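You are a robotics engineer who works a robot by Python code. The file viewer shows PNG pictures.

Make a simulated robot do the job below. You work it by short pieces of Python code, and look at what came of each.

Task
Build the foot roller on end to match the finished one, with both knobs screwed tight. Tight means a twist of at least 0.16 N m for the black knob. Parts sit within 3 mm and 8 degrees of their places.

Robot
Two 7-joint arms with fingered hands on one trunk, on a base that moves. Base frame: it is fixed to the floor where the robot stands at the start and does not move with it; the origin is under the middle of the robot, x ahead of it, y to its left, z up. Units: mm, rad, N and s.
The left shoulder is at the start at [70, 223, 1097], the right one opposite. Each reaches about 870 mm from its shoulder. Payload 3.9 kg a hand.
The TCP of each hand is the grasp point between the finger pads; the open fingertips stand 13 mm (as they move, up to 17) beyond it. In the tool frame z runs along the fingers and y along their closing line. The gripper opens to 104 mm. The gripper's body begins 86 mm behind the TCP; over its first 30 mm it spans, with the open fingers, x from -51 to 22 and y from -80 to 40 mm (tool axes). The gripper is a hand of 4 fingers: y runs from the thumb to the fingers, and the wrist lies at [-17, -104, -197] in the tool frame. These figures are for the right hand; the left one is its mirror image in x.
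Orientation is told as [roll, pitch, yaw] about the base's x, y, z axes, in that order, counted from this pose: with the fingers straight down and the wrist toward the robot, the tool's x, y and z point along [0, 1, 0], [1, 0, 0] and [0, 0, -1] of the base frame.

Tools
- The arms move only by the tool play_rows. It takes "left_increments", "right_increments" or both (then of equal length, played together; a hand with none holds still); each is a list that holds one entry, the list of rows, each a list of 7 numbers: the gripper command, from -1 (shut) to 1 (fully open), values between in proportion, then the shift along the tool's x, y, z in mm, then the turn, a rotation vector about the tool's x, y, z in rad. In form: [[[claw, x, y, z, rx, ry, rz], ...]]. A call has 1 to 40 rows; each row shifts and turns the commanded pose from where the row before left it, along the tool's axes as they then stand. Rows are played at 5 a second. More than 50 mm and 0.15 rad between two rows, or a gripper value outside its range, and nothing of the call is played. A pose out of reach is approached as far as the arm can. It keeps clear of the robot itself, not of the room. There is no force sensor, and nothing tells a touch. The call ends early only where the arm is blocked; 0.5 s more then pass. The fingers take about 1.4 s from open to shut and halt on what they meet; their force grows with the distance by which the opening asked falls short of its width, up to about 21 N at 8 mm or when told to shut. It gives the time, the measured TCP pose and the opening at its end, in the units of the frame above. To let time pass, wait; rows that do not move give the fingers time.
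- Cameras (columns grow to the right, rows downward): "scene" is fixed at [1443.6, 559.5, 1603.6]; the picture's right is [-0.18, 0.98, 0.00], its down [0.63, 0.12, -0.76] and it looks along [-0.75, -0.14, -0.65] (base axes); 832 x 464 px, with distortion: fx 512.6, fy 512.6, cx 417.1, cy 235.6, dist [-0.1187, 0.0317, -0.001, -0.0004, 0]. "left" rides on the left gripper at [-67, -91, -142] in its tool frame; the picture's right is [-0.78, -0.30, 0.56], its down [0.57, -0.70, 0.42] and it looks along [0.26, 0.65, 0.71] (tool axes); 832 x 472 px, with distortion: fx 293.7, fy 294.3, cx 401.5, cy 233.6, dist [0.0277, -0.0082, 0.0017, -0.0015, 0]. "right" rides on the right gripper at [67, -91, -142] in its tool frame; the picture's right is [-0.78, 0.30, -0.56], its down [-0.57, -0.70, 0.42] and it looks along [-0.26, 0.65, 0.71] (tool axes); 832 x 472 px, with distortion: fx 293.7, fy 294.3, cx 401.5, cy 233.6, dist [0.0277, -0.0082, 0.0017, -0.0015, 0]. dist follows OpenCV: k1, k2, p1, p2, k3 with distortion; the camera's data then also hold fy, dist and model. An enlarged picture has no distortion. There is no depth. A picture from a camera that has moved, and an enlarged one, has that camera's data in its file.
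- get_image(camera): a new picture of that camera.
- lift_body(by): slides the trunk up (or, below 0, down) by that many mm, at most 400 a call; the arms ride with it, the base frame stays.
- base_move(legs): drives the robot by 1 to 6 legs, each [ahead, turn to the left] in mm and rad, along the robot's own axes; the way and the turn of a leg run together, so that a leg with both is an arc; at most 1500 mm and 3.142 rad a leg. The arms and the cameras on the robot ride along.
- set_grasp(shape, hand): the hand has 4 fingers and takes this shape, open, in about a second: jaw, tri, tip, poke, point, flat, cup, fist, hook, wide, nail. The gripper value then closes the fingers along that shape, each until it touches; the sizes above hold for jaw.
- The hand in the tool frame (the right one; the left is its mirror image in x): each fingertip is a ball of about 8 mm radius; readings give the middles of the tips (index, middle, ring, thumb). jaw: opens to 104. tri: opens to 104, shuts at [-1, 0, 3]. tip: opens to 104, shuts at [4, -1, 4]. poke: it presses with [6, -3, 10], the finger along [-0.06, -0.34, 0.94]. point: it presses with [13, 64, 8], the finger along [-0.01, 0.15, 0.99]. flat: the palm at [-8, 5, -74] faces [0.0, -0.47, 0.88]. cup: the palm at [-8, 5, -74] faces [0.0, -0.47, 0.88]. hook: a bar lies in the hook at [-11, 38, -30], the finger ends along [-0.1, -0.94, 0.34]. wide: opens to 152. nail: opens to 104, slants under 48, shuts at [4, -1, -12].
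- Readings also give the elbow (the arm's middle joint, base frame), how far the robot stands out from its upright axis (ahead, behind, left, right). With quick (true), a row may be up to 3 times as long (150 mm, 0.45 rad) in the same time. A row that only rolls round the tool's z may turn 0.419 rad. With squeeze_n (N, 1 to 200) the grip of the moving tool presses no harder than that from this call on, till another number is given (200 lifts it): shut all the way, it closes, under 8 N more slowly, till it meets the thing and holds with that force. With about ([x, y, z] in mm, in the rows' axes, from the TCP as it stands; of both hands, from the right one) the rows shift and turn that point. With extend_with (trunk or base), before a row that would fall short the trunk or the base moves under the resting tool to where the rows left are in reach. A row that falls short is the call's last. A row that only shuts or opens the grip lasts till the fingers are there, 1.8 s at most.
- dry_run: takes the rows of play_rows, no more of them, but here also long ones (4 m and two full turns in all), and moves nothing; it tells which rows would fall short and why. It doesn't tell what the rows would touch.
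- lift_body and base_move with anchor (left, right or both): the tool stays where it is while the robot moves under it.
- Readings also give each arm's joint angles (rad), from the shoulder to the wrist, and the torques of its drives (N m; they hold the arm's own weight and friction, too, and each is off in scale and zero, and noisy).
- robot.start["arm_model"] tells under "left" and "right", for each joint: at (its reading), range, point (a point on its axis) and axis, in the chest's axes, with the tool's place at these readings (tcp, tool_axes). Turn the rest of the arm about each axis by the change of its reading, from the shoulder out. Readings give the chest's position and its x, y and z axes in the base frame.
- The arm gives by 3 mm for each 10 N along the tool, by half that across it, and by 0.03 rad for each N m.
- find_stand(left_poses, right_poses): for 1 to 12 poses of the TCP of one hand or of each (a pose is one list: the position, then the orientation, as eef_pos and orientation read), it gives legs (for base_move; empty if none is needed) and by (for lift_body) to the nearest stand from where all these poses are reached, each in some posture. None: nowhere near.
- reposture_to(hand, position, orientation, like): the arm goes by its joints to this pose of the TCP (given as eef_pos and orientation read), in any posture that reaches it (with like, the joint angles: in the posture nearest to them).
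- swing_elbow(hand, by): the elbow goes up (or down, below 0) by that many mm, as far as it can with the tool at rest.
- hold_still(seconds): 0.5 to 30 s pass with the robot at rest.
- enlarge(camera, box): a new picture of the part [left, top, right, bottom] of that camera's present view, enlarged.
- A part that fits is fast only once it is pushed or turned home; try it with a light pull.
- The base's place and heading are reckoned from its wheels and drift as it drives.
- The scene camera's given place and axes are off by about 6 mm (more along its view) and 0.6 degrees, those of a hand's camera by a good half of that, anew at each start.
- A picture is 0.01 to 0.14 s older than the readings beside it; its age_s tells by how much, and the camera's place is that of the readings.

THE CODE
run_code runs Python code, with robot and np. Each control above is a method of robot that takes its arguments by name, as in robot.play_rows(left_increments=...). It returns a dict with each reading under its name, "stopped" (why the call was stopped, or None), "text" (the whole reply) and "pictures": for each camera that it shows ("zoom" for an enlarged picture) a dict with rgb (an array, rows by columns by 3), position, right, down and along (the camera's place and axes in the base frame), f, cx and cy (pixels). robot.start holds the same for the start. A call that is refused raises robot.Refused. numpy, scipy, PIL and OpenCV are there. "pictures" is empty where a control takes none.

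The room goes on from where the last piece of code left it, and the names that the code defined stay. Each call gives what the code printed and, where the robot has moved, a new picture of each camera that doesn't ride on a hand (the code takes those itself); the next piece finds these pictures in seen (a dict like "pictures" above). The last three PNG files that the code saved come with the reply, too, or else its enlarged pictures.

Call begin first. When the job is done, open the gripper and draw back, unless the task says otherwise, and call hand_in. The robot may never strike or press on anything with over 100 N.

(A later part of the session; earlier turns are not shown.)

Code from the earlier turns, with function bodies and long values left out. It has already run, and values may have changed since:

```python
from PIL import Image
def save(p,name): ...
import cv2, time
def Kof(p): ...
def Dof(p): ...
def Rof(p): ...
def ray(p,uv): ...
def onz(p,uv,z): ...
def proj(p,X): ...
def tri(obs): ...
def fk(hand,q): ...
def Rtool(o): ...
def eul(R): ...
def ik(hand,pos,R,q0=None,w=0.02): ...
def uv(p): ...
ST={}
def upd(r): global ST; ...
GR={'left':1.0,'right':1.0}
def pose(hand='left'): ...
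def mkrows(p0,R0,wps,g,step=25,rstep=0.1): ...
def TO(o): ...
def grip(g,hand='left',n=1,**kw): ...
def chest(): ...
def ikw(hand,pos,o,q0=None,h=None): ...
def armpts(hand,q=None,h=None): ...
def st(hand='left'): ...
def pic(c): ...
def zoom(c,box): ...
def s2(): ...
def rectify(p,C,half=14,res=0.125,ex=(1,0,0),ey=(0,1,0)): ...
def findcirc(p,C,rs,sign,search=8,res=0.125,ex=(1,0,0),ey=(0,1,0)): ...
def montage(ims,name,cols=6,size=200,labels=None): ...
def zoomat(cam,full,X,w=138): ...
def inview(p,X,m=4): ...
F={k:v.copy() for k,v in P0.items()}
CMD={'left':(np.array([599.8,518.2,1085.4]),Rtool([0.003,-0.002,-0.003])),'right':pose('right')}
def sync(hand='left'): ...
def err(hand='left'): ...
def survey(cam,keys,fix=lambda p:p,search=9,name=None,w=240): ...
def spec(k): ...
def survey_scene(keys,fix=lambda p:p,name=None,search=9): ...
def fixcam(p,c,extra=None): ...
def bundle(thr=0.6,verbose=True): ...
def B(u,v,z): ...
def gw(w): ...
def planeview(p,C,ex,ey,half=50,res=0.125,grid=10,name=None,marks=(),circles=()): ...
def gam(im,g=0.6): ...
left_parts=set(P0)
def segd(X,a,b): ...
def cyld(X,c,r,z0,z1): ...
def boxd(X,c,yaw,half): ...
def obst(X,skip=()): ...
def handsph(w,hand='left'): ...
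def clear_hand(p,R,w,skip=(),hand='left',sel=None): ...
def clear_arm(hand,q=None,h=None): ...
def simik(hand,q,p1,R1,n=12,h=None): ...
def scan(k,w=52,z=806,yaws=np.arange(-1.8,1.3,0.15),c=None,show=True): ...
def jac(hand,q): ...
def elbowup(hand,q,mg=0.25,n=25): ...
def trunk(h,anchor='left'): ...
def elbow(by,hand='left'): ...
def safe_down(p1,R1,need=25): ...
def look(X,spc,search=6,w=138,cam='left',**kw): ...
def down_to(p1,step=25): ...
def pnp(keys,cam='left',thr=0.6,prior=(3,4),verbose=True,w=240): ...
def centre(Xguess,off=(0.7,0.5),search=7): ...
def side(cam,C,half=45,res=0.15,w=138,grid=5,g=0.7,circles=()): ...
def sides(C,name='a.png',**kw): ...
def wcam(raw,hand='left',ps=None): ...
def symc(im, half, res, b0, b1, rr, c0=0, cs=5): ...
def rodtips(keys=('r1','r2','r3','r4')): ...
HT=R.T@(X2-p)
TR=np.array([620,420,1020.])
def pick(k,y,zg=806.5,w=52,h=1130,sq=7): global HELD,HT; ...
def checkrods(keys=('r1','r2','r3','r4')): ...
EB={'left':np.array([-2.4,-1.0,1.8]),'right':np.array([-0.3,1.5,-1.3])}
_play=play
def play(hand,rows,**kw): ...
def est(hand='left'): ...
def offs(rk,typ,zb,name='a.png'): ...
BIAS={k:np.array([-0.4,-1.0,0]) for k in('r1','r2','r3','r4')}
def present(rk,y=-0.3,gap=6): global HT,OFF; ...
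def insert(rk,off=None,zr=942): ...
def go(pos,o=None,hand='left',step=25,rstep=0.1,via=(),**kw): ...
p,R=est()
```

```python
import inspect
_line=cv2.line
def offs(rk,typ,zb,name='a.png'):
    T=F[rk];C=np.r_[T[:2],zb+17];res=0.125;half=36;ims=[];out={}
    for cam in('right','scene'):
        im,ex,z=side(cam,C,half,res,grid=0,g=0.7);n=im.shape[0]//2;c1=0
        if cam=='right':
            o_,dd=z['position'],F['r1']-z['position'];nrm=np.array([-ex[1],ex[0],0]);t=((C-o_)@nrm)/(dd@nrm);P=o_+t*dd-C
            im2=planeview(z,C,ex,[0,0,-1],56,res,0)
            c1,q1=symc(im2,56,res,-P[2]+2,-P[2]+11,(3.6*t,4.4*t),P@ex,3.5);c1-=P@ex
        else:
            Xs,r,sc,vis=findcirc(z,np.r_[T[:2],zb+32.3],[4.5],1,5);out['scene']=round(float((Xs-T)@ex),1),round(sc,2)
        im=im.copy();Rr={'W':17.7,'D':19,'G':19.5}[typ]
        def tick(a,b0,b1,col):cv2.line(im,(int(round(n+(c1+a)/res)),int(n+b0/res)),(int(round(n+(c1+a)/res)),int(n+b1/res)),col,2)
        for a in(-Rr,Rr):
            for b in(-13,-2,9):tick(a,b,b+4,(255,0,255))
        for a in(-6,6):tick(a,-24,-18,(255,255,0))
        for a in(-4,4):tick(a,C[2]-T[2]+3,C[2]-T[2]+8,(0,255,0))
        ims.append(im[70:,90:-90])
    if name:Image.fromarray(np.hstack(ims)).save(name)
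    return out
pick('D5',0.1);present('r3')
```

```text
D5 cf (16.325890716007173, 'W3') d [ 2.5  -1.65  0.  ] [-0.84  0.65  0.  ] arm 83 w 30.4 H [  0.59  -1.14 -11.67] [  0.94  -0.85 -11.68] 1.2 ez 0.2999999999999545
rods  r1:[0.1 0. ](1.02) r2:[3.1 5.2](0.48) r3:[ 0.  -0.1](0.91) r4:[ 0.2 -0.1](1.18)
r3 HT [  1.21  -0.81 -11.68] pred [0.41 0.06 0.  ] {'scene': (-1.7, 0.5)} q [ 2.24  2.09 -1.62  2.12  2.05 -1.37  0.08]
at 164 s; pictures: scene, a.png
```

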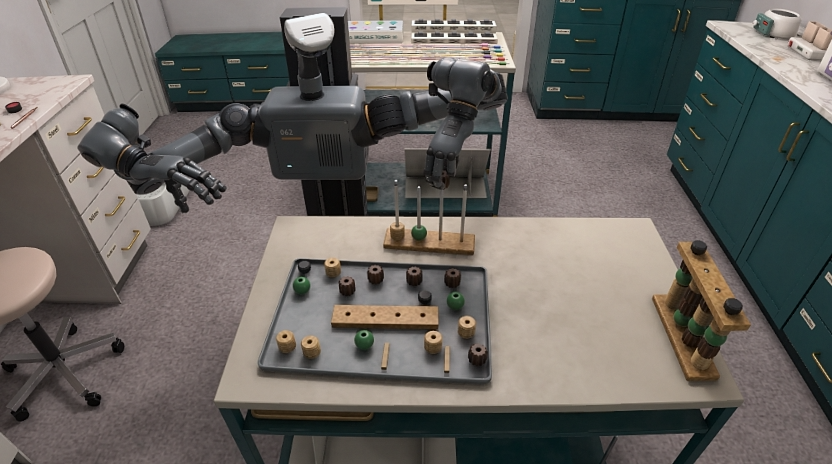

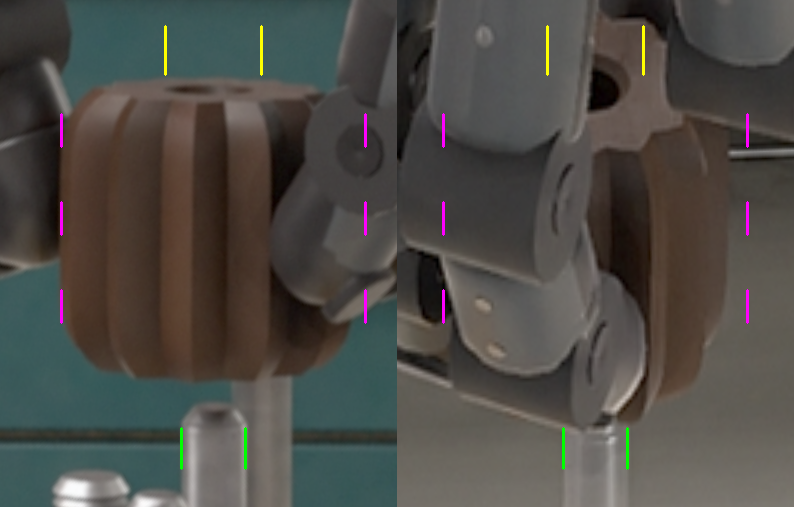

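```python
insert('r3',(0.1,-1.7),zr=942);checkrods()
BIAS={k:np.array([-0.2,-0.3,0]) for k in BIAS}
pick('W3',0.0,zg=807);present('r4')
```

```text
ins dH [ 0.01 -0.4  -0.  ] 1.06 err [-1.3  -0.31 -1.18]
rods  r1:[0.1 0.1](1.03) r2:[0. 0.](0.89) r3:[0. 0.](0.92) r4:[ 0.1 -0.1](1.17)
Traceback (most recent call last):
  File "code41", line 4, in <module>
    pick('W3',0.0,zg=807);present('r4')
    ~~~~^^^^^^^^^^^^^^^^^
  File "code38", line 18, in pick
    X,sc,d2,z=centre(X);assert sc>0.55
                               ^^^^^^^
AssertionError
at 185 s; pictures: scene, 357_zoom.png, 364_zoom.png, 367_zoom.png
```

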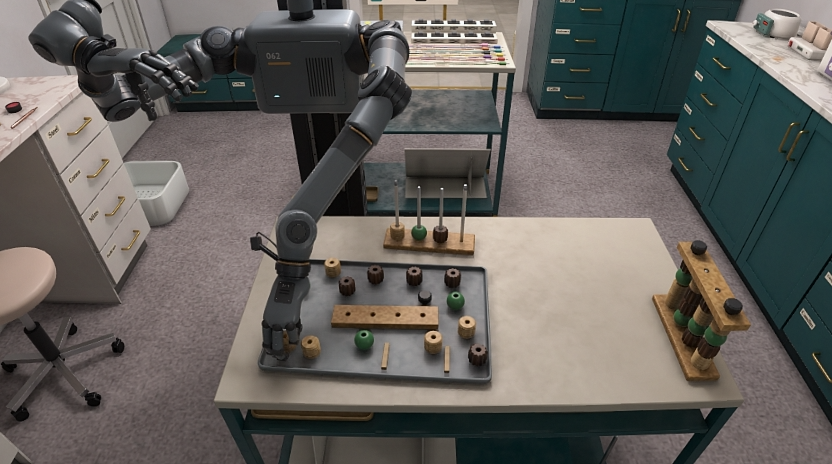

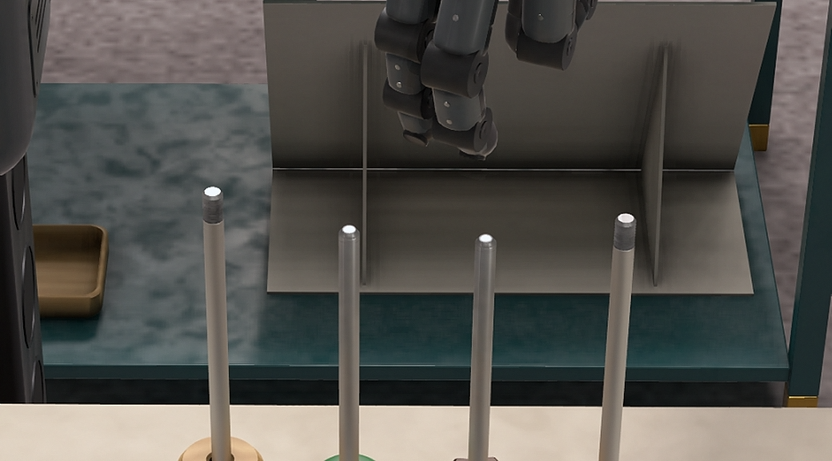

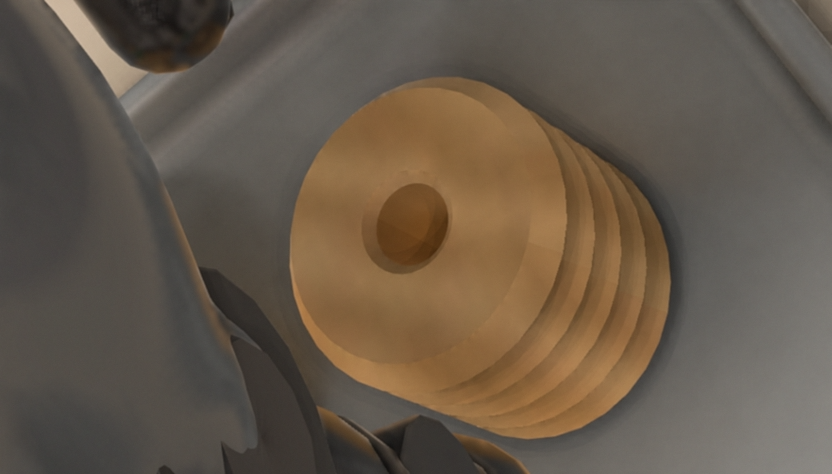

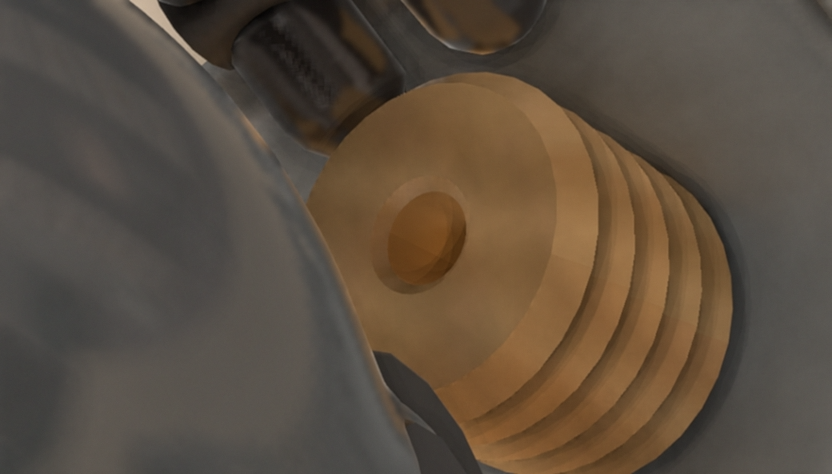

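```python
_fc=findcirc
def findcirc(p,C,rs,sign,search=8,res=0.125,ex=(1,0,0),ey=(0,1,0)):
    a=_fc(p,C,rs,sign,search,res,ex,ey)
    if sign>0 and a[2]<0.8:
        q=dict(p);q['rgb']=np.repeat(p['rgb'][...,2:3],3,2);b=_fc(q,C,rs,sign,search,res,ex,ey)
        if b[2]>a[2]:return b
    return a
def pick(k,y,zg=806.5,w=52,h=1130,sq=7):
    if abs(ST['chest position'][2]-h)>25:
        go(TR);trunk(h)
    if abs(GR['left']-gw(w))>0.01:grip(gw(w))
    cf=clear_hand(np.r_[F[k][:2],zg],TO(y),w,[k],sel='f');cb=clear_hand(np.r_[F[k][:2],zg],TO(y),w,[k],sel='b')
    assert cf[0]>1.4 and cb[0]>15,(cf,cb)
    go([F[k][0],F[k][1],1020],y,rstep=0.12)
    if safe_down(np.r_[F[k][:2],zg],TO(y))[0]<50:elbow(150)
    down_to([F[k][0],F[k][1],842])
    X,sc,d,z=centre(F[k])
    if sc<0.5:save(pic('left'),'left.png')
    assert sc>0.5,('not found',sc)
    p=CMD['left'][0]+d;go([p[0],p[1],838]);ca=safe_down([p[0],p[1],zg],TO(y));assert ca[0]>22,ca
    go([p[0],p[1],zg-EB['left'][2]],step=8);print(k,'cf',cf,'d',d,'arm',round(ca[0]))
    pick2(k,X,sq)
def pick2(k,X,sq=7):
    global HT,HELD
    X,sc,d2,z=centre(X,search=4);assert sc>0.42,sc
    if np.linalg.norm(d2)>0.9:go(CMD['left'][0]+d2)
    grip(-1,squeeze_n=sq)
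    X1,sc,d3,z=centre(X,search=5);p,R=est();H1=R.T@(X1-p)
    go(CMD['left'][0]+[0,0,36],step=8)
    p,R=est();X2,sc,_,z=centre(p+R@H1,search=4);HT=R.T@(X2-p)
    print('  d2',d2,'w',ST['left_gripper_width'],'H',H1,HT,round(sc,2))
    left_parts.discard(k);HELD=k
    assert sc>0.5 and 24<ST['left_gripper_width']<42
    p=CMD['left'][0];go([p[0],p[1],1020])
p,R=est();print(p,centre(np.r_[p[:2],818.4])[:3])
pick2('W3',np.r_[p[:2],818.4]);present('r4')
```

```text
[876.64 192.02 806.7 ] (array([876.64, 190.65, 818.4 ]), 0.8285241723060608, array([-0.49, -2.08,  0.  ]))
  d2 [-0.49 -2.08  0.  ] w 27.2 H [  0.79  -2.17 -11.44] [  1.04  -1.92 -11.44] 1.0
rods  r1:[0.1 0.1](1.03) r2:[1.2 6.8](0.44) r3:[0. 0.](0.91) r4:[ 0.1 -0.1](1.17)
r4 HT [  1.24  -2.12 -11.44] pred [0.26 0.48 0.  ] {'scene': (-0.1, 0.31)} q [ 2.24  2.07 -1.63  1.94  2.07 -1.44 -0.07]
at 201 s; pictures: scene, a.png
```

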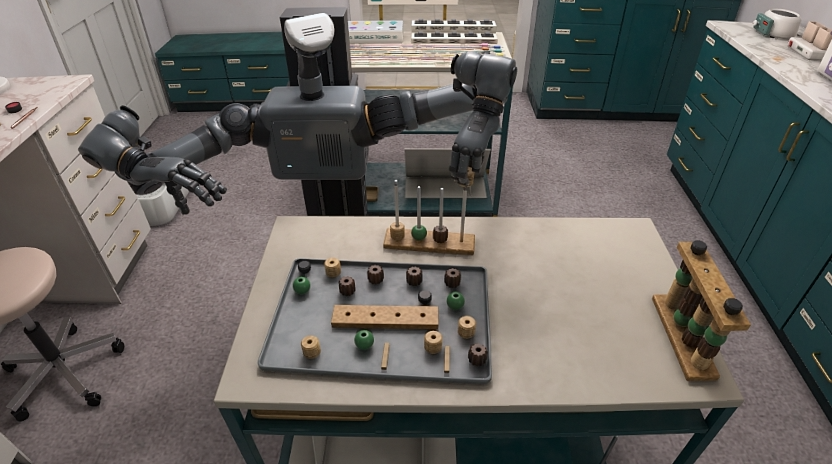

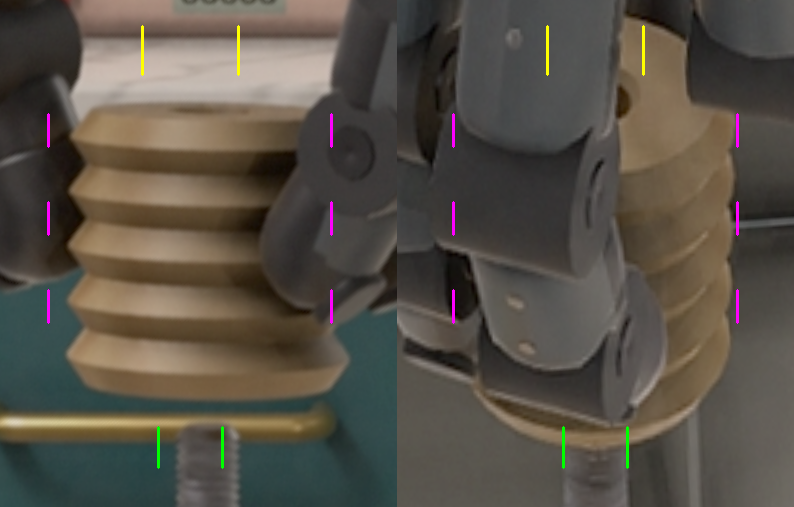

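```python
insert('r4',(0.1,-0.8),zr=935);checkrods()
scan('W4',z=809,yaws=np.arange(-1.0,1.1,0.2))
pick('W4',0.6,zg=809);present('r1')
```

```text
ins dH [-0.08  0.16 -0.  ] 0.98 err [-3.03 -2.3   2.88]
rods  r1:[0.1 0.1](1.01) r2:[0. 0.](0.88) r3:[0. 0.](0.88) r4:[ 0.1 -0.1](1.15)
W4 [-0.6 f7rim b85 a-13 m0.71] [-0.4 f4rim b85 a-4 m0.86] [-0.2 f4rim b86 a4 m0.81] [-0.0 f4rim b86 a9 m0.76] [0.2 f4rim b87 a12 m0.74] [0.4 f4rim b87 a15 m0.73] [0.6 f5rim b87 a20 m0.73] [0.8 f7rim b87 a29 m0.73] [1.0 f10rim b88 a46 m0.6]
W4 cf (4.779780597170291, 'rim') d [ 3.03 -1.78  0.  ] arm 102
  d2 [-0.55 -1.53  0.  ] w 26.7 H [ 0.29 -0.3  -8.63] [-0.01 -0.96 -8.63] 1.09
rods  r1:[0.1 0.1](1.02) r2:[-6.5  4.5](0.45) r3:[0. 0.](0.91) r4:[ 0.1 -0.1](1.17)
r1 HT [ 0.37 -0.16 -8.63] pred [-0.3   0.44  0.  ] {'scene': (0.5, 0.85)} q [ 2.32  1.96 -1.58  2.26  2.05 -1.34  0.38]
at 239 s; pictures: scene, a.png
```

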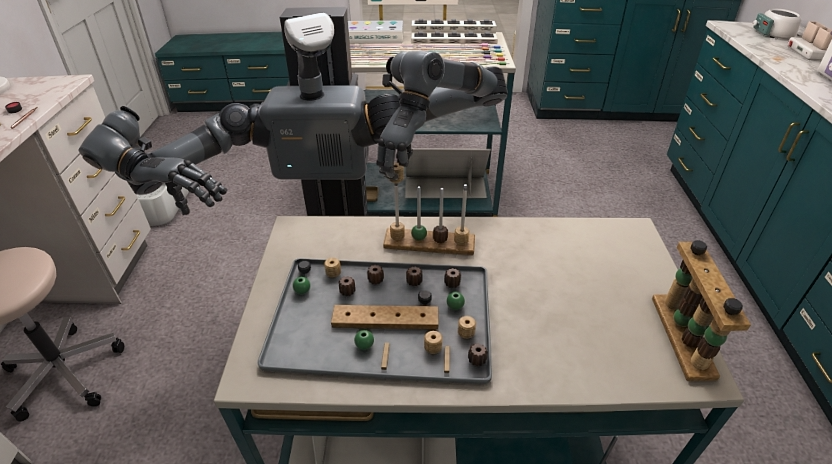

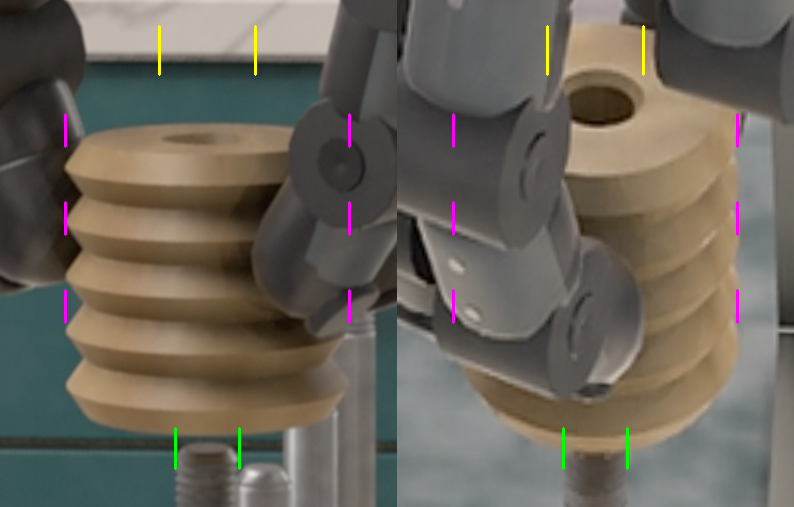

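```python
insert('r1',(-0.1,0.3),zr=940);checkrods()
scan('D4',yaws=np.arange(-1.8,1.1,0.2))
pick('D4',0.0);present('r2',gap=8)
```

```text
ins dH [ 0.01 -0.4   0.  ] 0.98 err [-1.28 -0.55  1.65]
rods  r1:[0.1 0. ](1.04) r2:[0. 0.](0.94) r3:[0. 0.](0.89) r4:[ 0.1 -0.1](1.10)
D4 [-1.8 f4W1 b68 a13 m0.3] [-1.6 f12W1 b66 a17 m0.31] [-1.4 f9D1 b60 a20 m0.36] [-1.2 f2D1 b47 a21 m0.43] [-0.4 f6D1 b57 a8 m0.54] [-0.2 f7board b54 a4 m0.49] [-0.0 f7board b58 a4 m0.46] [0.2 f7board b60 a7 m0.46] [0.4 f5W1 b61 a14 m0.47] [1.0 f2W1 b62 a34 m0.53]
D4 cf (7.167912315156187, 'board') d [ 0.9  -2.43  0.  ] arm 38
  d2 [-0.52 -0.66  0.  ] w 28.9 H [ -0.17  -0.49 -12.53] [  0.09  -0.86 -12.53] 1.09
rods  r1:[0.1 0. ](1.02) r2:[-3.4  6.6](0.33) r3:[ 0.  -0.1](0.91) r4:[ 0.1 -0.1](1.18)
r2 HT [  0.24  -0.78 -12.53] pred [-0.56  0.13  0.  ] {'scene': (-0.5, 0.74)} q [ 2.57  2.06 -1.9   2.21  2.   -1.38  0.23]
at 274 s; pictures: scene, a.png
```

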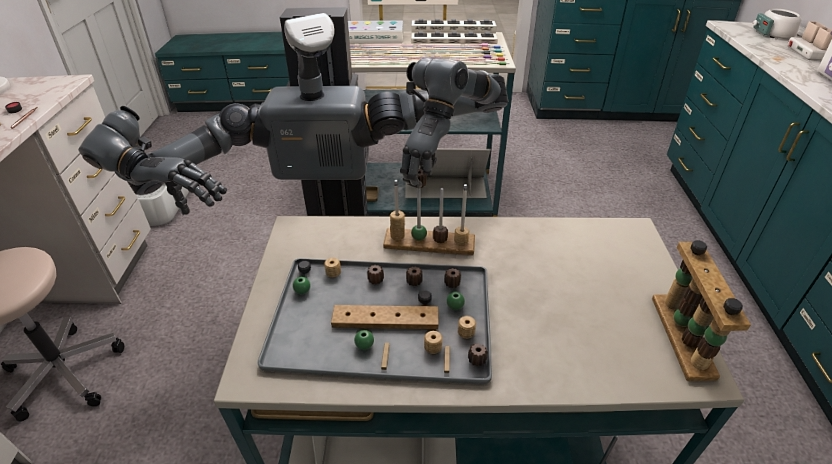

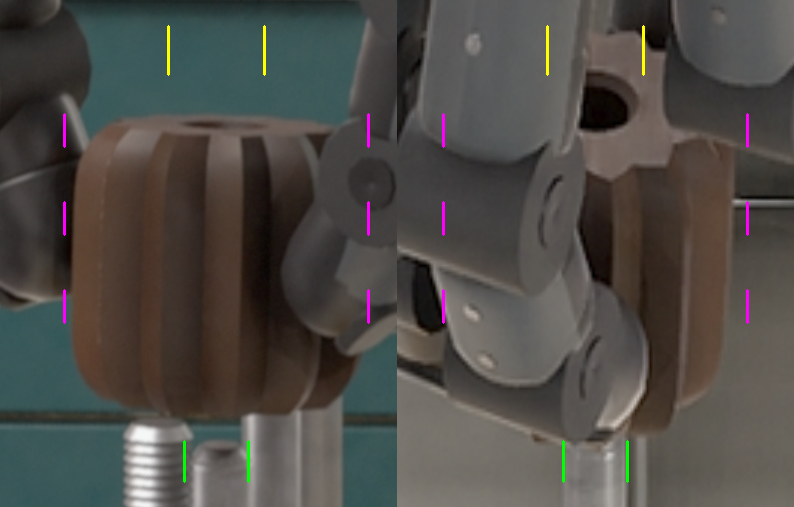

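```python
insert('r2',(-0.3,-1.1),zr=936);checkrods()
scan('G4',yaws=np.arange(-0.8,1.3,0.2))
pick('G4',0.85);present('r3',gap=8)
```

```text
ins dH [0. 0. 0.] 1.02 err [-0.47  2.89  1.63]
rods  r1:[0.1 0. ](1.01) r2:[ 0.  -0.1](0.90) r3:[0.1 0. ](0.87) r4:[ 0.1 -0.1](1.09)
G4 [-0.8 f12stick b80 a1 m0.45] [-0.6 f9board b79 a14 m0.54] [-0.4 f4board b78 a23 m0.69] [0.6 f2board b75 a25 m0.52] [0.8 f6stick b75 a24 m0.53] [1.0 f3stick b75 a22 m0.54] [1.2 f2stick b75 a19 m0.55]
G4 cf (5.256156825901524, 'stick') d [ 1.54 -4.68  0.  ] arm 99
  d2 [0.63 0.44 0.  ] w 29.6 H [  0.31  -1.88 -11.96] [  0.05  -1.99 -11.96] 1.21
rods  r1:[0.1 0. ](1.01) r2:[-2.9  6. ](0.34) r3:[ 0.  -0.1](0.90) r4:[ 0.1 -0.1](1.18)
r3 HT [ -0.49  -2.48 -11.96] pred [0.26 0.13 0.  ] {'scene': (-0.2, 0.53)} q [ 2.41  2.08 -1.77  2.1   2.02 -1.41  0.08]
at 309 s; pictures: scene, a.png
```

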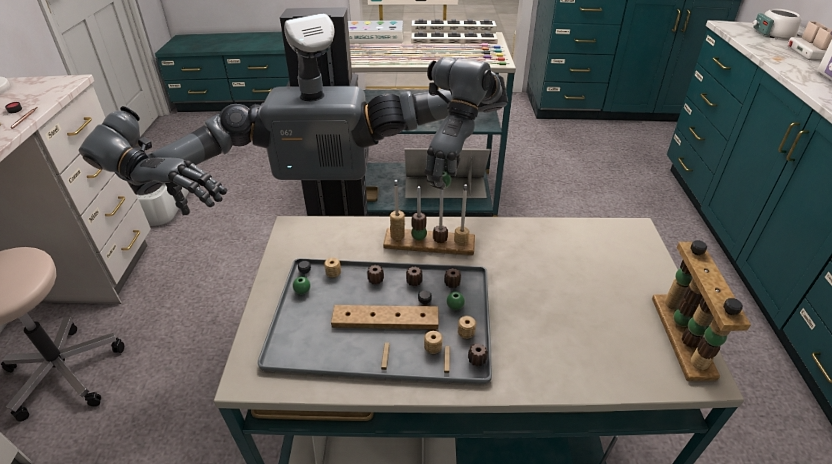

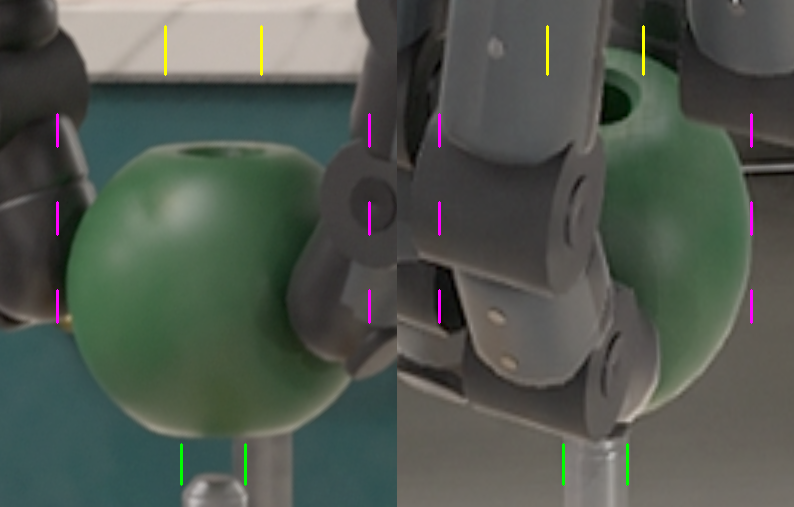

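```python
insert('r3',(1.0,0.0),zr=942);checkrods()
EB['right']=err('right')[0];print(EB)
scan('D3',yaws=np.arange(-1.8,1.5,0.15))
pick('D3',-1.45);present('r4',gap=7)
```

```text
ins dH [ 0.47  0.25 -0.  ] 1.05 err [-2.86  2.94  2.23]
rods  r1:[0.1 0. ](1.00) r2:[0. 0.](0.86) r3:[ 0.  -0.1](0.91) r4:[ 0.1 -0.1](1.18)
{'left': array([-3.19,  2.65,  2.27]), 'right': array([-0.72,  1.49,  5.5 ])}
D3 [-1.8 f11D2 b63 a4 m0.18] [-1.65 f11D2 b64 a10 m0.16] [-1.5 f13D2 b53 a18 m0.15] [-1.35 f12D2 b36 a23 m0.16] [-1.2 f11D2 b20 a27 m0.19] [0.9 f7G2 b18 a8 m0.46] [1.05 f13G2 b26 a12 m0.48] [1.2 f18rim b34 a15 m0.5] [1.35 f16D2 b44 a17 m0.51]
D3 cf (13.162867142133003, 'D2') d [ 1.37 -1.17  0.  ] arm 59
  d2 [-0.43 -0.01  0.  ] w 27.7 H [  1.1   -2.4  -11.95] [  0.94  -2.17 -11.95] 1.19
rods  r1:[0.1 0. ](1.01) r2:[-0.6  5.1](0.31) r3:[ 0.  -0.1](0.90) r4:[ 0.1 -0.1](1.12)
Traceback (most recent call last):
  File "code46", line 5, in <module>
    pick('D3',-1.45);present('r4',gap=7)
                     ~~~~~~~^^^^^^^^^^^^
  File "code39", line 37, in present
    o=offs(rk,HELD[0],Xh[2]-32.3);OFF=(Xh-F[rk]-BIAS[rk])*[1,1,0];print(rk,'HT',HT,'pred',OFF,o,'q',np.array(ST['left_joint angles']))
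  File "code40", line 11, in offs
    c1,q1=symc(im2,56,res,-P[2]+2,-P[2]+11,(3.6*t,4.4*t),P@ex,3.5);c1-=P@ex
          ~~~~^^^^^^^^^^^^^^^^^^^^^^^^^^^^^^^^^^^^^^^^^^^^^^^^^^^^
  File "code35", line 17, in symc
    S=np.minimum(G[:,c-ri],G[:,c+ri]);S=cv2.blur(S,(1,5))
                                        ~~~~~~~~^^^^^^^^^
cv2.error: OpenCV(4.12.0) /io/opencv/modules/imgproc/src/box_filter.dispatch.cpp:370: error: (-215:Assertion failed) !_src.empty() in function 'boxFilter'
at 343 s; pictures: scene, 509_zoom.png, 510_zoom.png, 514_zoom.png
```

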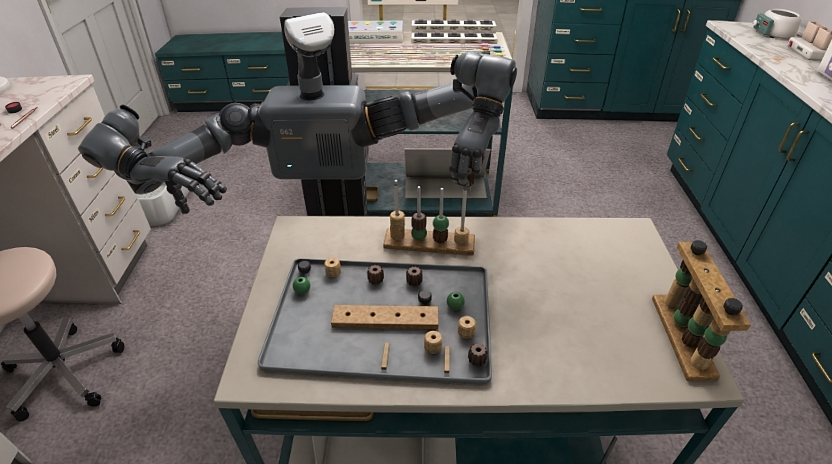

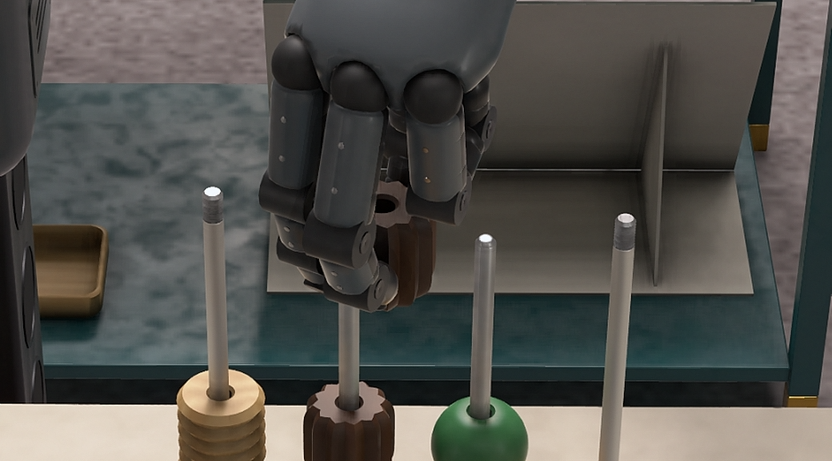

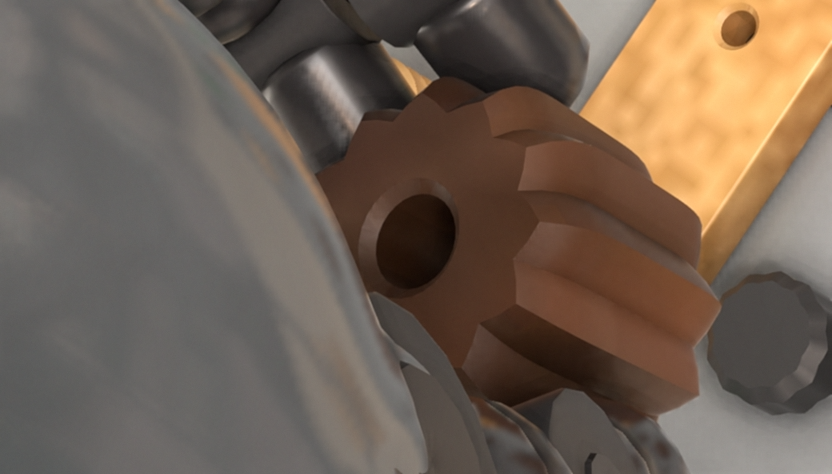

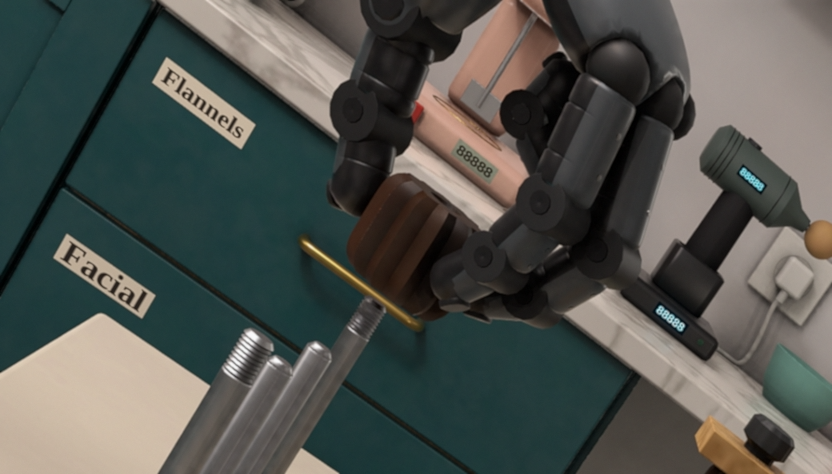

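```python
def offs(rk,typ,zb,name='a.png'):
    T=F[rk];C=np.r_[T[:2],zb+17];res=0.125;half=36;ims=[];out={}
    EB['right']=err('right')[0]
    for cam in('right','scene'):
        im,ex,z=side(cam,C,half,res,grid=0,g=0.7);n=im.shape[0]//2;c1=0
        if cam=='right':
            o_,dd=z['position'],F['r1']-z['position'];nrm=np.array([-ex[1],ex[0],0]);t=((C-o_)@nrm)/(dd@nrm);P=o_+t*dd-C
            im2=planeview(z,C+P,ex,[0,0,-1],20,res,0)
            c1,q1=symc(im2,20,res,2,12,(3.6*t,4.4*t),0,4.5)
        else:
            Xs,r,sc,vis=findcirc(z,np.r_[T[:2],zb+32.3],[4.5],1,5);out['scene']=round(float((Xs-T)@ex),1),round(sc,2)
        im=im.copy();Rr={'W':17.7,'D':18.3,'G':19.5}[typ]
        def tick(a,b0,b1,col):cv2.line(im,(int(round(n+(c1+a)/res)),int(n+b0/res)),(int(round(n+(c1+a)/res)),int(n+b1/res)),col,2)
        for a in(-Rr,Rr):
            for b in(-13,-2,9):tick(a,b,b+4,(255,0,255))
        for a in(-6,6):tick(a,-24,-18,(255,255,0))
        for a in(-4,4):tick(a,C[2]-T[2]+3,C[2]-T[2]+8,(0,255,0))
        ims.append(im[70:,90:-90])
    if name:Image.fromarray(np.hstack(ims)).save(name)
    return out
p,R=est();Xh=p+R@HT;print(offs('r4','D',Xh[2]-32.3),Xh-F['r4'])
```

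```text
{'scene': (0.0, 0.34)} [ 0.04  0.04 38.71]
at 343 s; pictures: a.png
```

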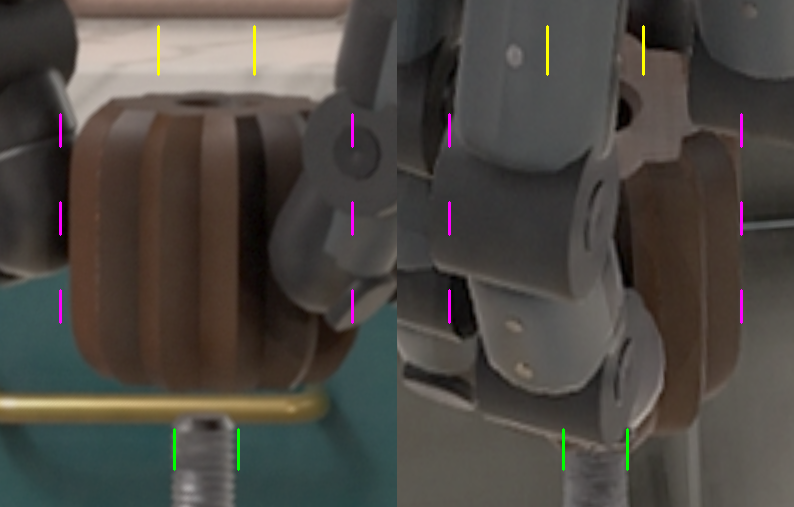

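```python
insert('r4',(1.2,0.2),zr=938);checkrods()
o=scan('G2',yaws=np.arange(-1.8,1.5,0.15))
pick('G2',-0.35);present('r1',gap=7)
```

```text
ins dH [ 0.18  0.6  -0.  ] 1.09 err [-2.66  0.64  0.82]
rods  r1:[0.1 0. ](0.99) r2:[0. 0.](0.86) r3:[0. 0.](0.87) r4:[ 0.1 -0.1](1.15)
G2 [-0.3 f4board b47 a8 m0.83] [-0.15 f7W2 b51 a2 m0.86] [-0.0 f3W2 b56 a-3 m0.83] [0.3 f2W2 b52 a-7 m0.74] [0.45 f4W2 b57 a-7 m0.72] [0.6 f2W2 b59 a-4 m0.72] [0.75 f2W2 b65 a0 m0.73] [0.9 f5W2 b73 a4 m0.74] [1.05 f9W2 b77 a8 m0.64] [1.2 f10K2 b76 a9 m0.55] [1.35 f7K2 b75 a9 m0.45]
G2 cf (2.414193204704846, 'board') d [ 1.59 -3.05  0.  ] arm 49
  d2 [1.12 0.74 0.  ] w 31.2 H [  1.    -2.13 -13.39] [  0.77  -0.58 -13.39] 1.08
rods  r1:[0.1 0. ](1.00) r2:[2.9 7.4](0.48) r3:[ 0.  -0.1](0.89) r4:[ 0.1 -0.1](1.16)
r1 HT [  1.53  -1.08 -13.39] pred [0.16 0.58 0.  ] {'scene': (-1.4, 1.14)} q [ 2.5   1.96 -1.78  2.28  2.01 -1.33  0.38]
at 379 s; pictures: scene, a.png
```

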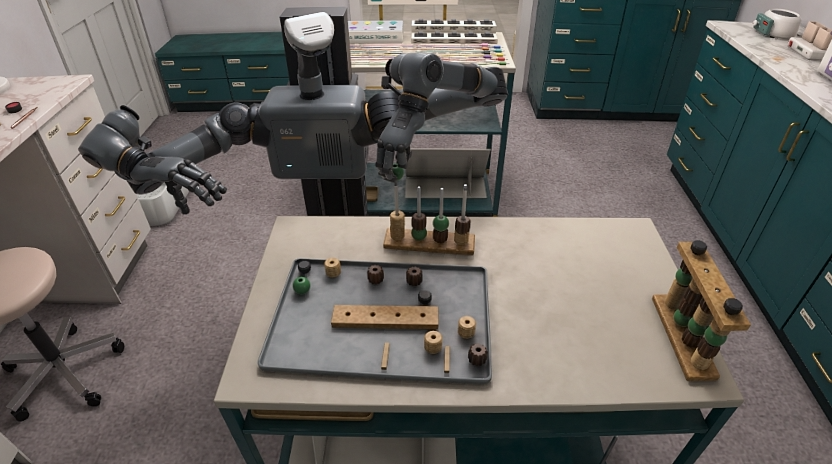

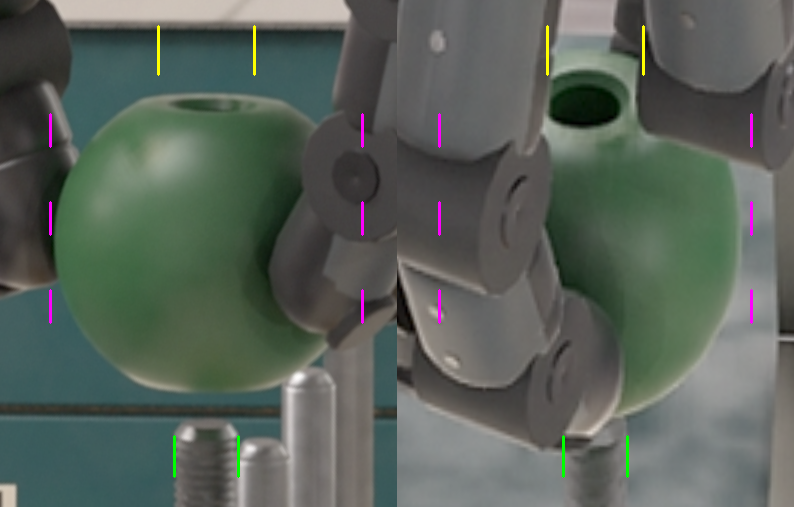

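```python
insert('r1',(0.6,-1.3),zr=940);checkrods()
o=scan('D2',yaws=np.arange(-1.9,-1.2,0.1))
pick('D2',-1.7);present('r2',gap=7)
```

```text
ins dH [-0.73  0.61 -0.  ] 1.06 err [-1.47  0.43  2.  ]
rods  r1:[0.1 0. ](1.01) r2:[0.  0.1](0.91) r3:[0. 0.](0.85) r4:[ 0.1 -0.1](1.05)
D2 [-1.9 f10rim b63 a13 m0.17] [-1.8 f13rim b52 a11 m0.16] [-1.7 f13D1 b41 a11 m0.16] [-1.6 f13D1 b31 a9 m0.16] [-1.5 f15D1 b23 a9 m0.17] [-1.4 f14D1 b16 a8 m0.18]
D2 cf (12.600005180371667, 'D1') d [2.01 2.58 0.  ] arm 57
  d2 [ 0.7  -2.37  0.  ] w 30.6 H [ -1.02   0.11 -12.51] [ -1.04  -0.02 -12.52] 1.28
rods  r1:[0.1 0.1](0.99) r2:[4.1 6.8](0.54) r3:[ 0.  -0.1](0.88) r4:[ 0.1 -0.1](1.10)
r2 HT [ -0.68  -0.13 -12.52] pred [-0.25 -0.68  0.  ] {'scene': (-1.3, 0.61)} q [ 2.19  2.05 -1.53  2.22  2.05 -1.33  0.22]
at 415 s; pictures: scene, a.png
```

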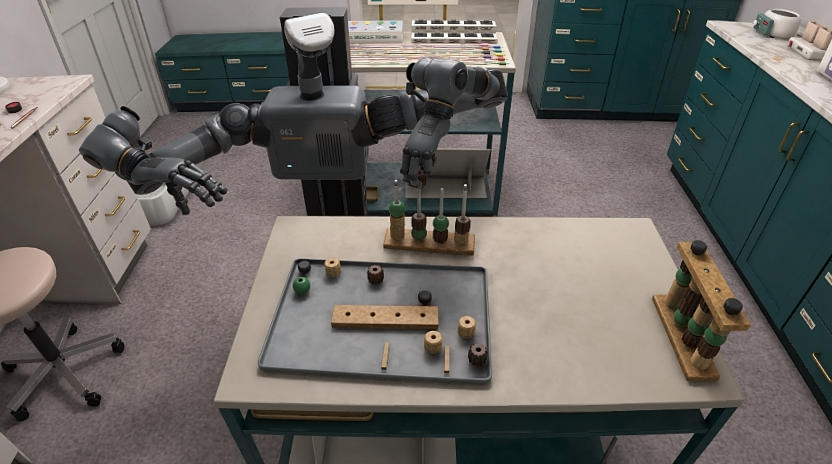

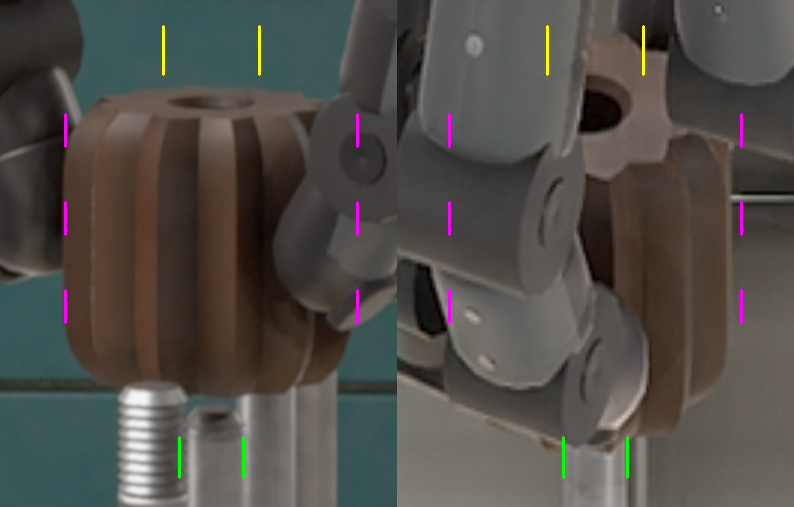

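```python
insert('r2',(-0.2,-1.4),zr=938);checkrods()
BIAS={k:np.array([-0.3,0.4,0]) for k in BIAS}
o=scan('W2',yaws=np.arange(-1.0,1.5,0.15))
pick('W2',-0.4,zg=807,h=1110);present('r3',gap=7)
```

```text
ins dH [-0.18 -0.6  -0.  ] 1.1 err [-3.29  0.9   0.39]
rods  r1:[0.1 0.1](0.98) r2:[0. 0.](0.87) r3:[0.1 0.1](0.88) r4:[0.1 0. ](1.06)
W2 [-0.55 f6W6 b66 a-17 m0.53] [-0.4 f8stick b67 a-8 m0.6] [-0.25 f5D6 b68 a-2 m0.71]
W2 cf (8.815688320432635, 'W6') d [2.27 0.28 0.  ] arm 52
  d2 [-1.21 -0.55  0.  ] w 26.7 H [  1.56  -1.28 -11.01] [  1.64  -1.72 -11.01] 0.97
rods  r1:[0.1 0.1](0.98) r2:[5.6 5.6](0.43) r3:[0. 0.](0.88) r4:[ 0.1 -0.1](1.14)
r3 HT [  1.88  -1.8  -11.01] pred [-0.02  0.23  0.  ] {'scene': (0.1, 0.61)} q [ 2.45  2.09 -1.81  2.11  2.01 -1.41  0.09]
at 451 s; pictures: scene, a.png
```

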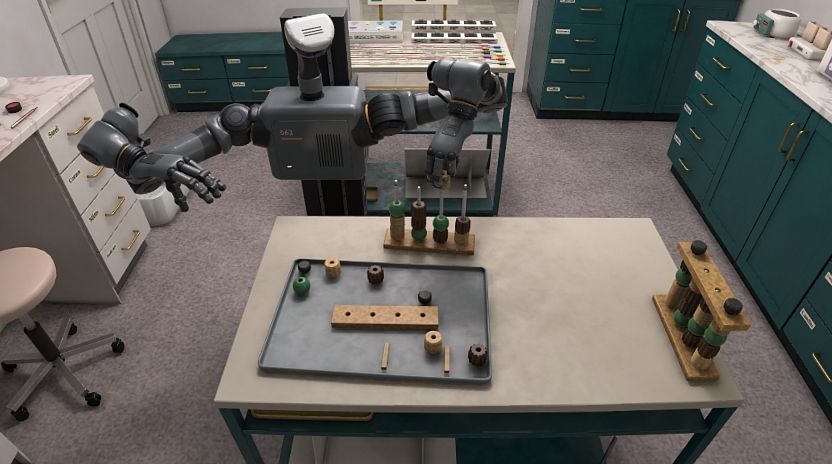

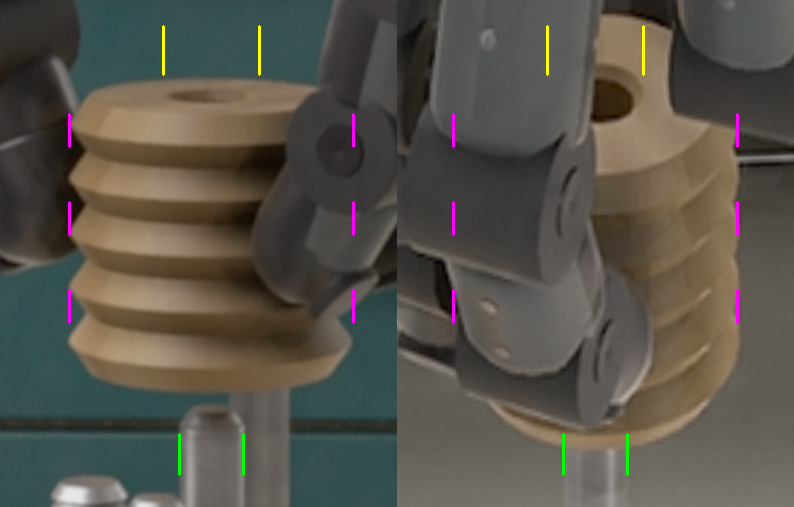

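```python
insert('r3',(0,0.1),zr=942);checkrods()
o=scan('G1',yaws=np.arange(-1.2,1.2,0.15))
pick('G1',0.6);present('r4',gap=7)
```

```text
ins dH [ 0.16  0.08 -0.  ] 0.96 err [-1.22  0.12 -1.62]
rods  r1:[0.1 0.1](0.99) r2:[0. 0.](0.85) r3:[ 0.1 -0.1](0.90) r4:[0.1 0. ](1.15)
G1 [-0.45 f2rim b68 a27 m0.59] [-0.3 f5rim b67 a30 m0.56] [-0.15 f9rim b67 a36 m0.54] [-0.0 f5K1 b67 a42 m0.54] [0.15 f3K1 b67 a48 m0.54] [0.3 f3K1 b67 a55 m0.56] [0.45 f5K1 b67 a62 m0.59] [0.6 f9K1 b68 a68 m0.63] [0.75 f7rim b68 a73 m0.66] [0.9 f2rim b69 a78 m0.57]
G1 cf (9.311952129391553, 'K1') d [1.11 0.19 0.  ] arm 132
  d2 [1.29 0.19 0.  ] w 29.7 H [ -0.59  -2.51 -12.75] [ -0.54  -1.26 -12.76] 1.12
rods  r1:[0.1 0.1](0.99) r2:[-1.8  4.6](0.37) r3:[0. 0.](0.89) r4:[ 0.1 -0.1](1.15)
r4 HT [ -0.3   -1.34 -12.76] pred [-0.47 -0.51  0.  ] {'scene': (0.7, 0.17)} q [ 2.44  2.08 -1.81  1.95  2.03 -1.46 -0.05]
at 485 s; pictures: scene, a.png
```

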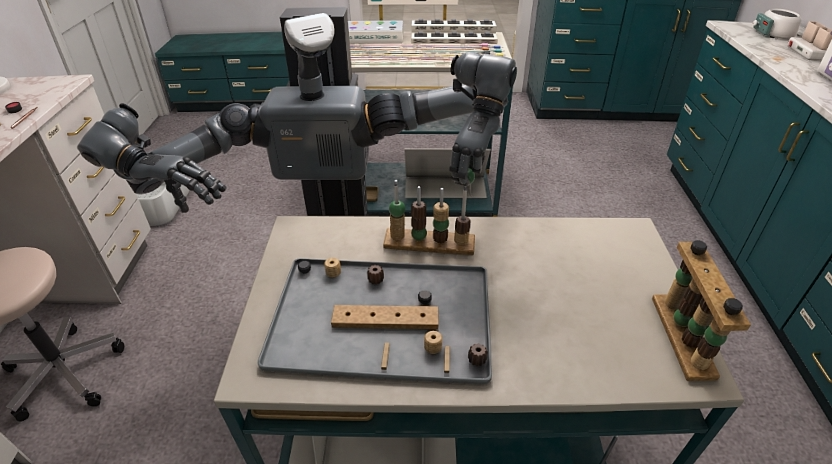

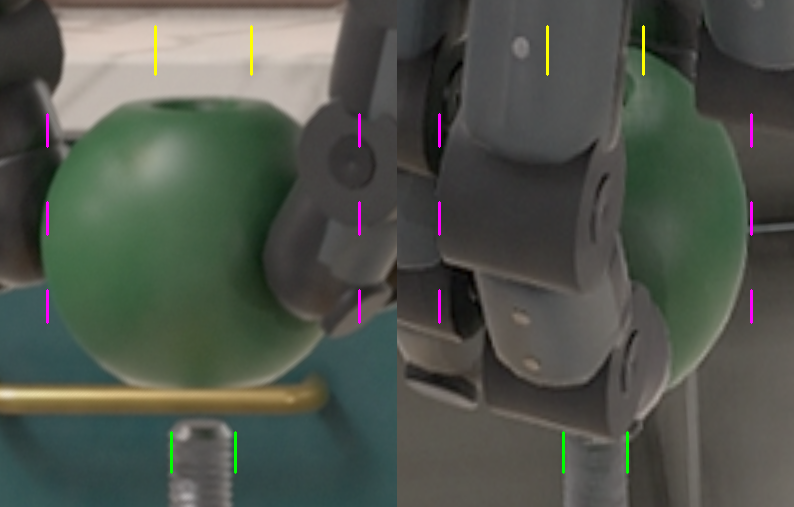

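```python
insert('r4',(-0.5,-0.6),zr=942);checkrods()
o=scan('W6',yaws=np.arange(-1.0,1.5,0.15))
pick('W6',0.3,zg=807,h=1120);present('r2',gap=7)
```

```text
ins dH [-0.04 -0.12  0.  ] 1.03 err [-2.53 -0.01 -2.77]
rods  r1:[0.1 0.1](0.99) r2:[0. 0.](0.86) r3:[0. 0.](0.86) r4:[0.1 0. ](1.14)
W6 [-0.4 f10board b70 a4 m0.47] [-0.25 f5board b71 a8 m0.58] [-0.1 f2board b72 a13 m0.63]
Traceback (most recent call last):
  File "code52", line 4, in <module>
    pick('W6',0.3,zg=807,h=1120);present('r2',gap=7)
    ~~~~^^^^^^^^^^^^^^^^^^^^^^^^
  File "code42", line 14, in pick
    assert cf[0]>1.4 and cb[0]>15,(cf,cb)
           ^^^^^^^^^^^^^^^^^^^^^^
AssertionError: ((1.055121752241078, 'board'), (75.75683524651937, 'D6'))
at 498 s; pictures: scene, 653_zoom.png, 657_zoom.png
```

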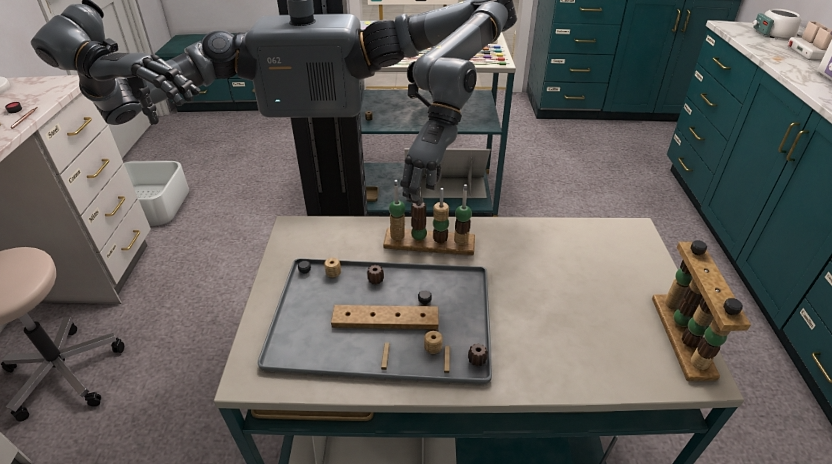

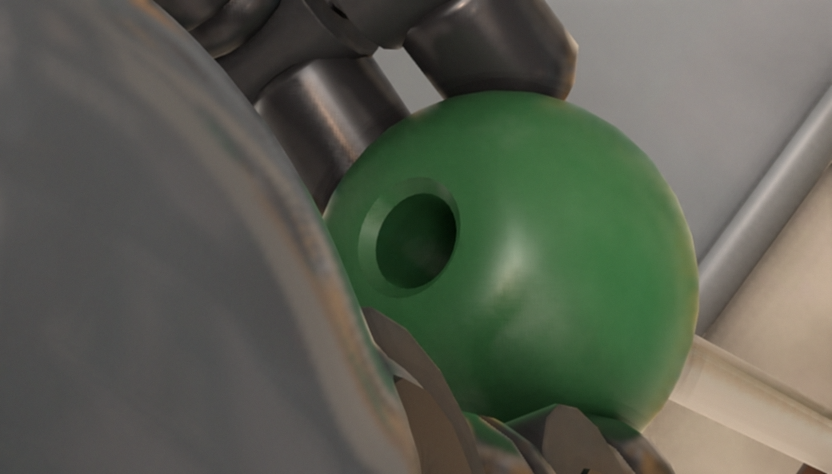

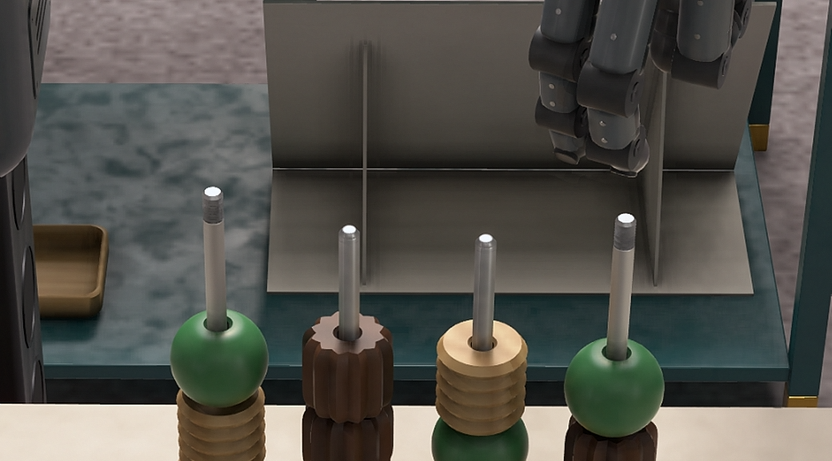

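```python
o=scan('W6',z=811,yaws=np.arange(-0.5,0.6,0.15))
pick('W6',-0.2,zg=810,h=1120);present('r2',gap=7)
```

```text
W6 [-0.35 f9board b75 a65 m0.58] [-0.2 f4board b75 a70 m0.69] [-0.05 f2board b76 a76 m0.64] [0.25 f2board b79 a90 m0.39] [0.4 f3board b80 a95 m0.37] [0.55 f4board b81 a97 m0.38]
W6 cf (3.926911847679124, 'board') d [ 2.78 -1.58  0.  ] arm 72
  d2 [-0.54  0.68  0.  ] w 23.8 H [ 2.01 -1.62 -9.52] [ 2.01 -2.26 -9.52] 1.02
Traceback (most recent call last):
  File "code53", line 3, in <module>
    pick('W6',-0.2,zg=810,h=1120);present('r2',gap=7)
    ~~~~^^^^^^^^^^^^^^^^^^^^^^^^^
  File "code42", line 23, in pick
    pick2(k,X,sq)
    ~~~~~^^^^^^^^
  File "code42", line 34, in pick2
    assert sc>0.5 and 24<ST['left_gripper_width']<42
           ^^^^^^^^^^^^^^^^^^^^^^^^^^^^^^^^^^^^^^^^^
AssertionError
at 509 s; pictures: scene, 668_zoom.png, 670_zoom.png, 672_zoom.png
```

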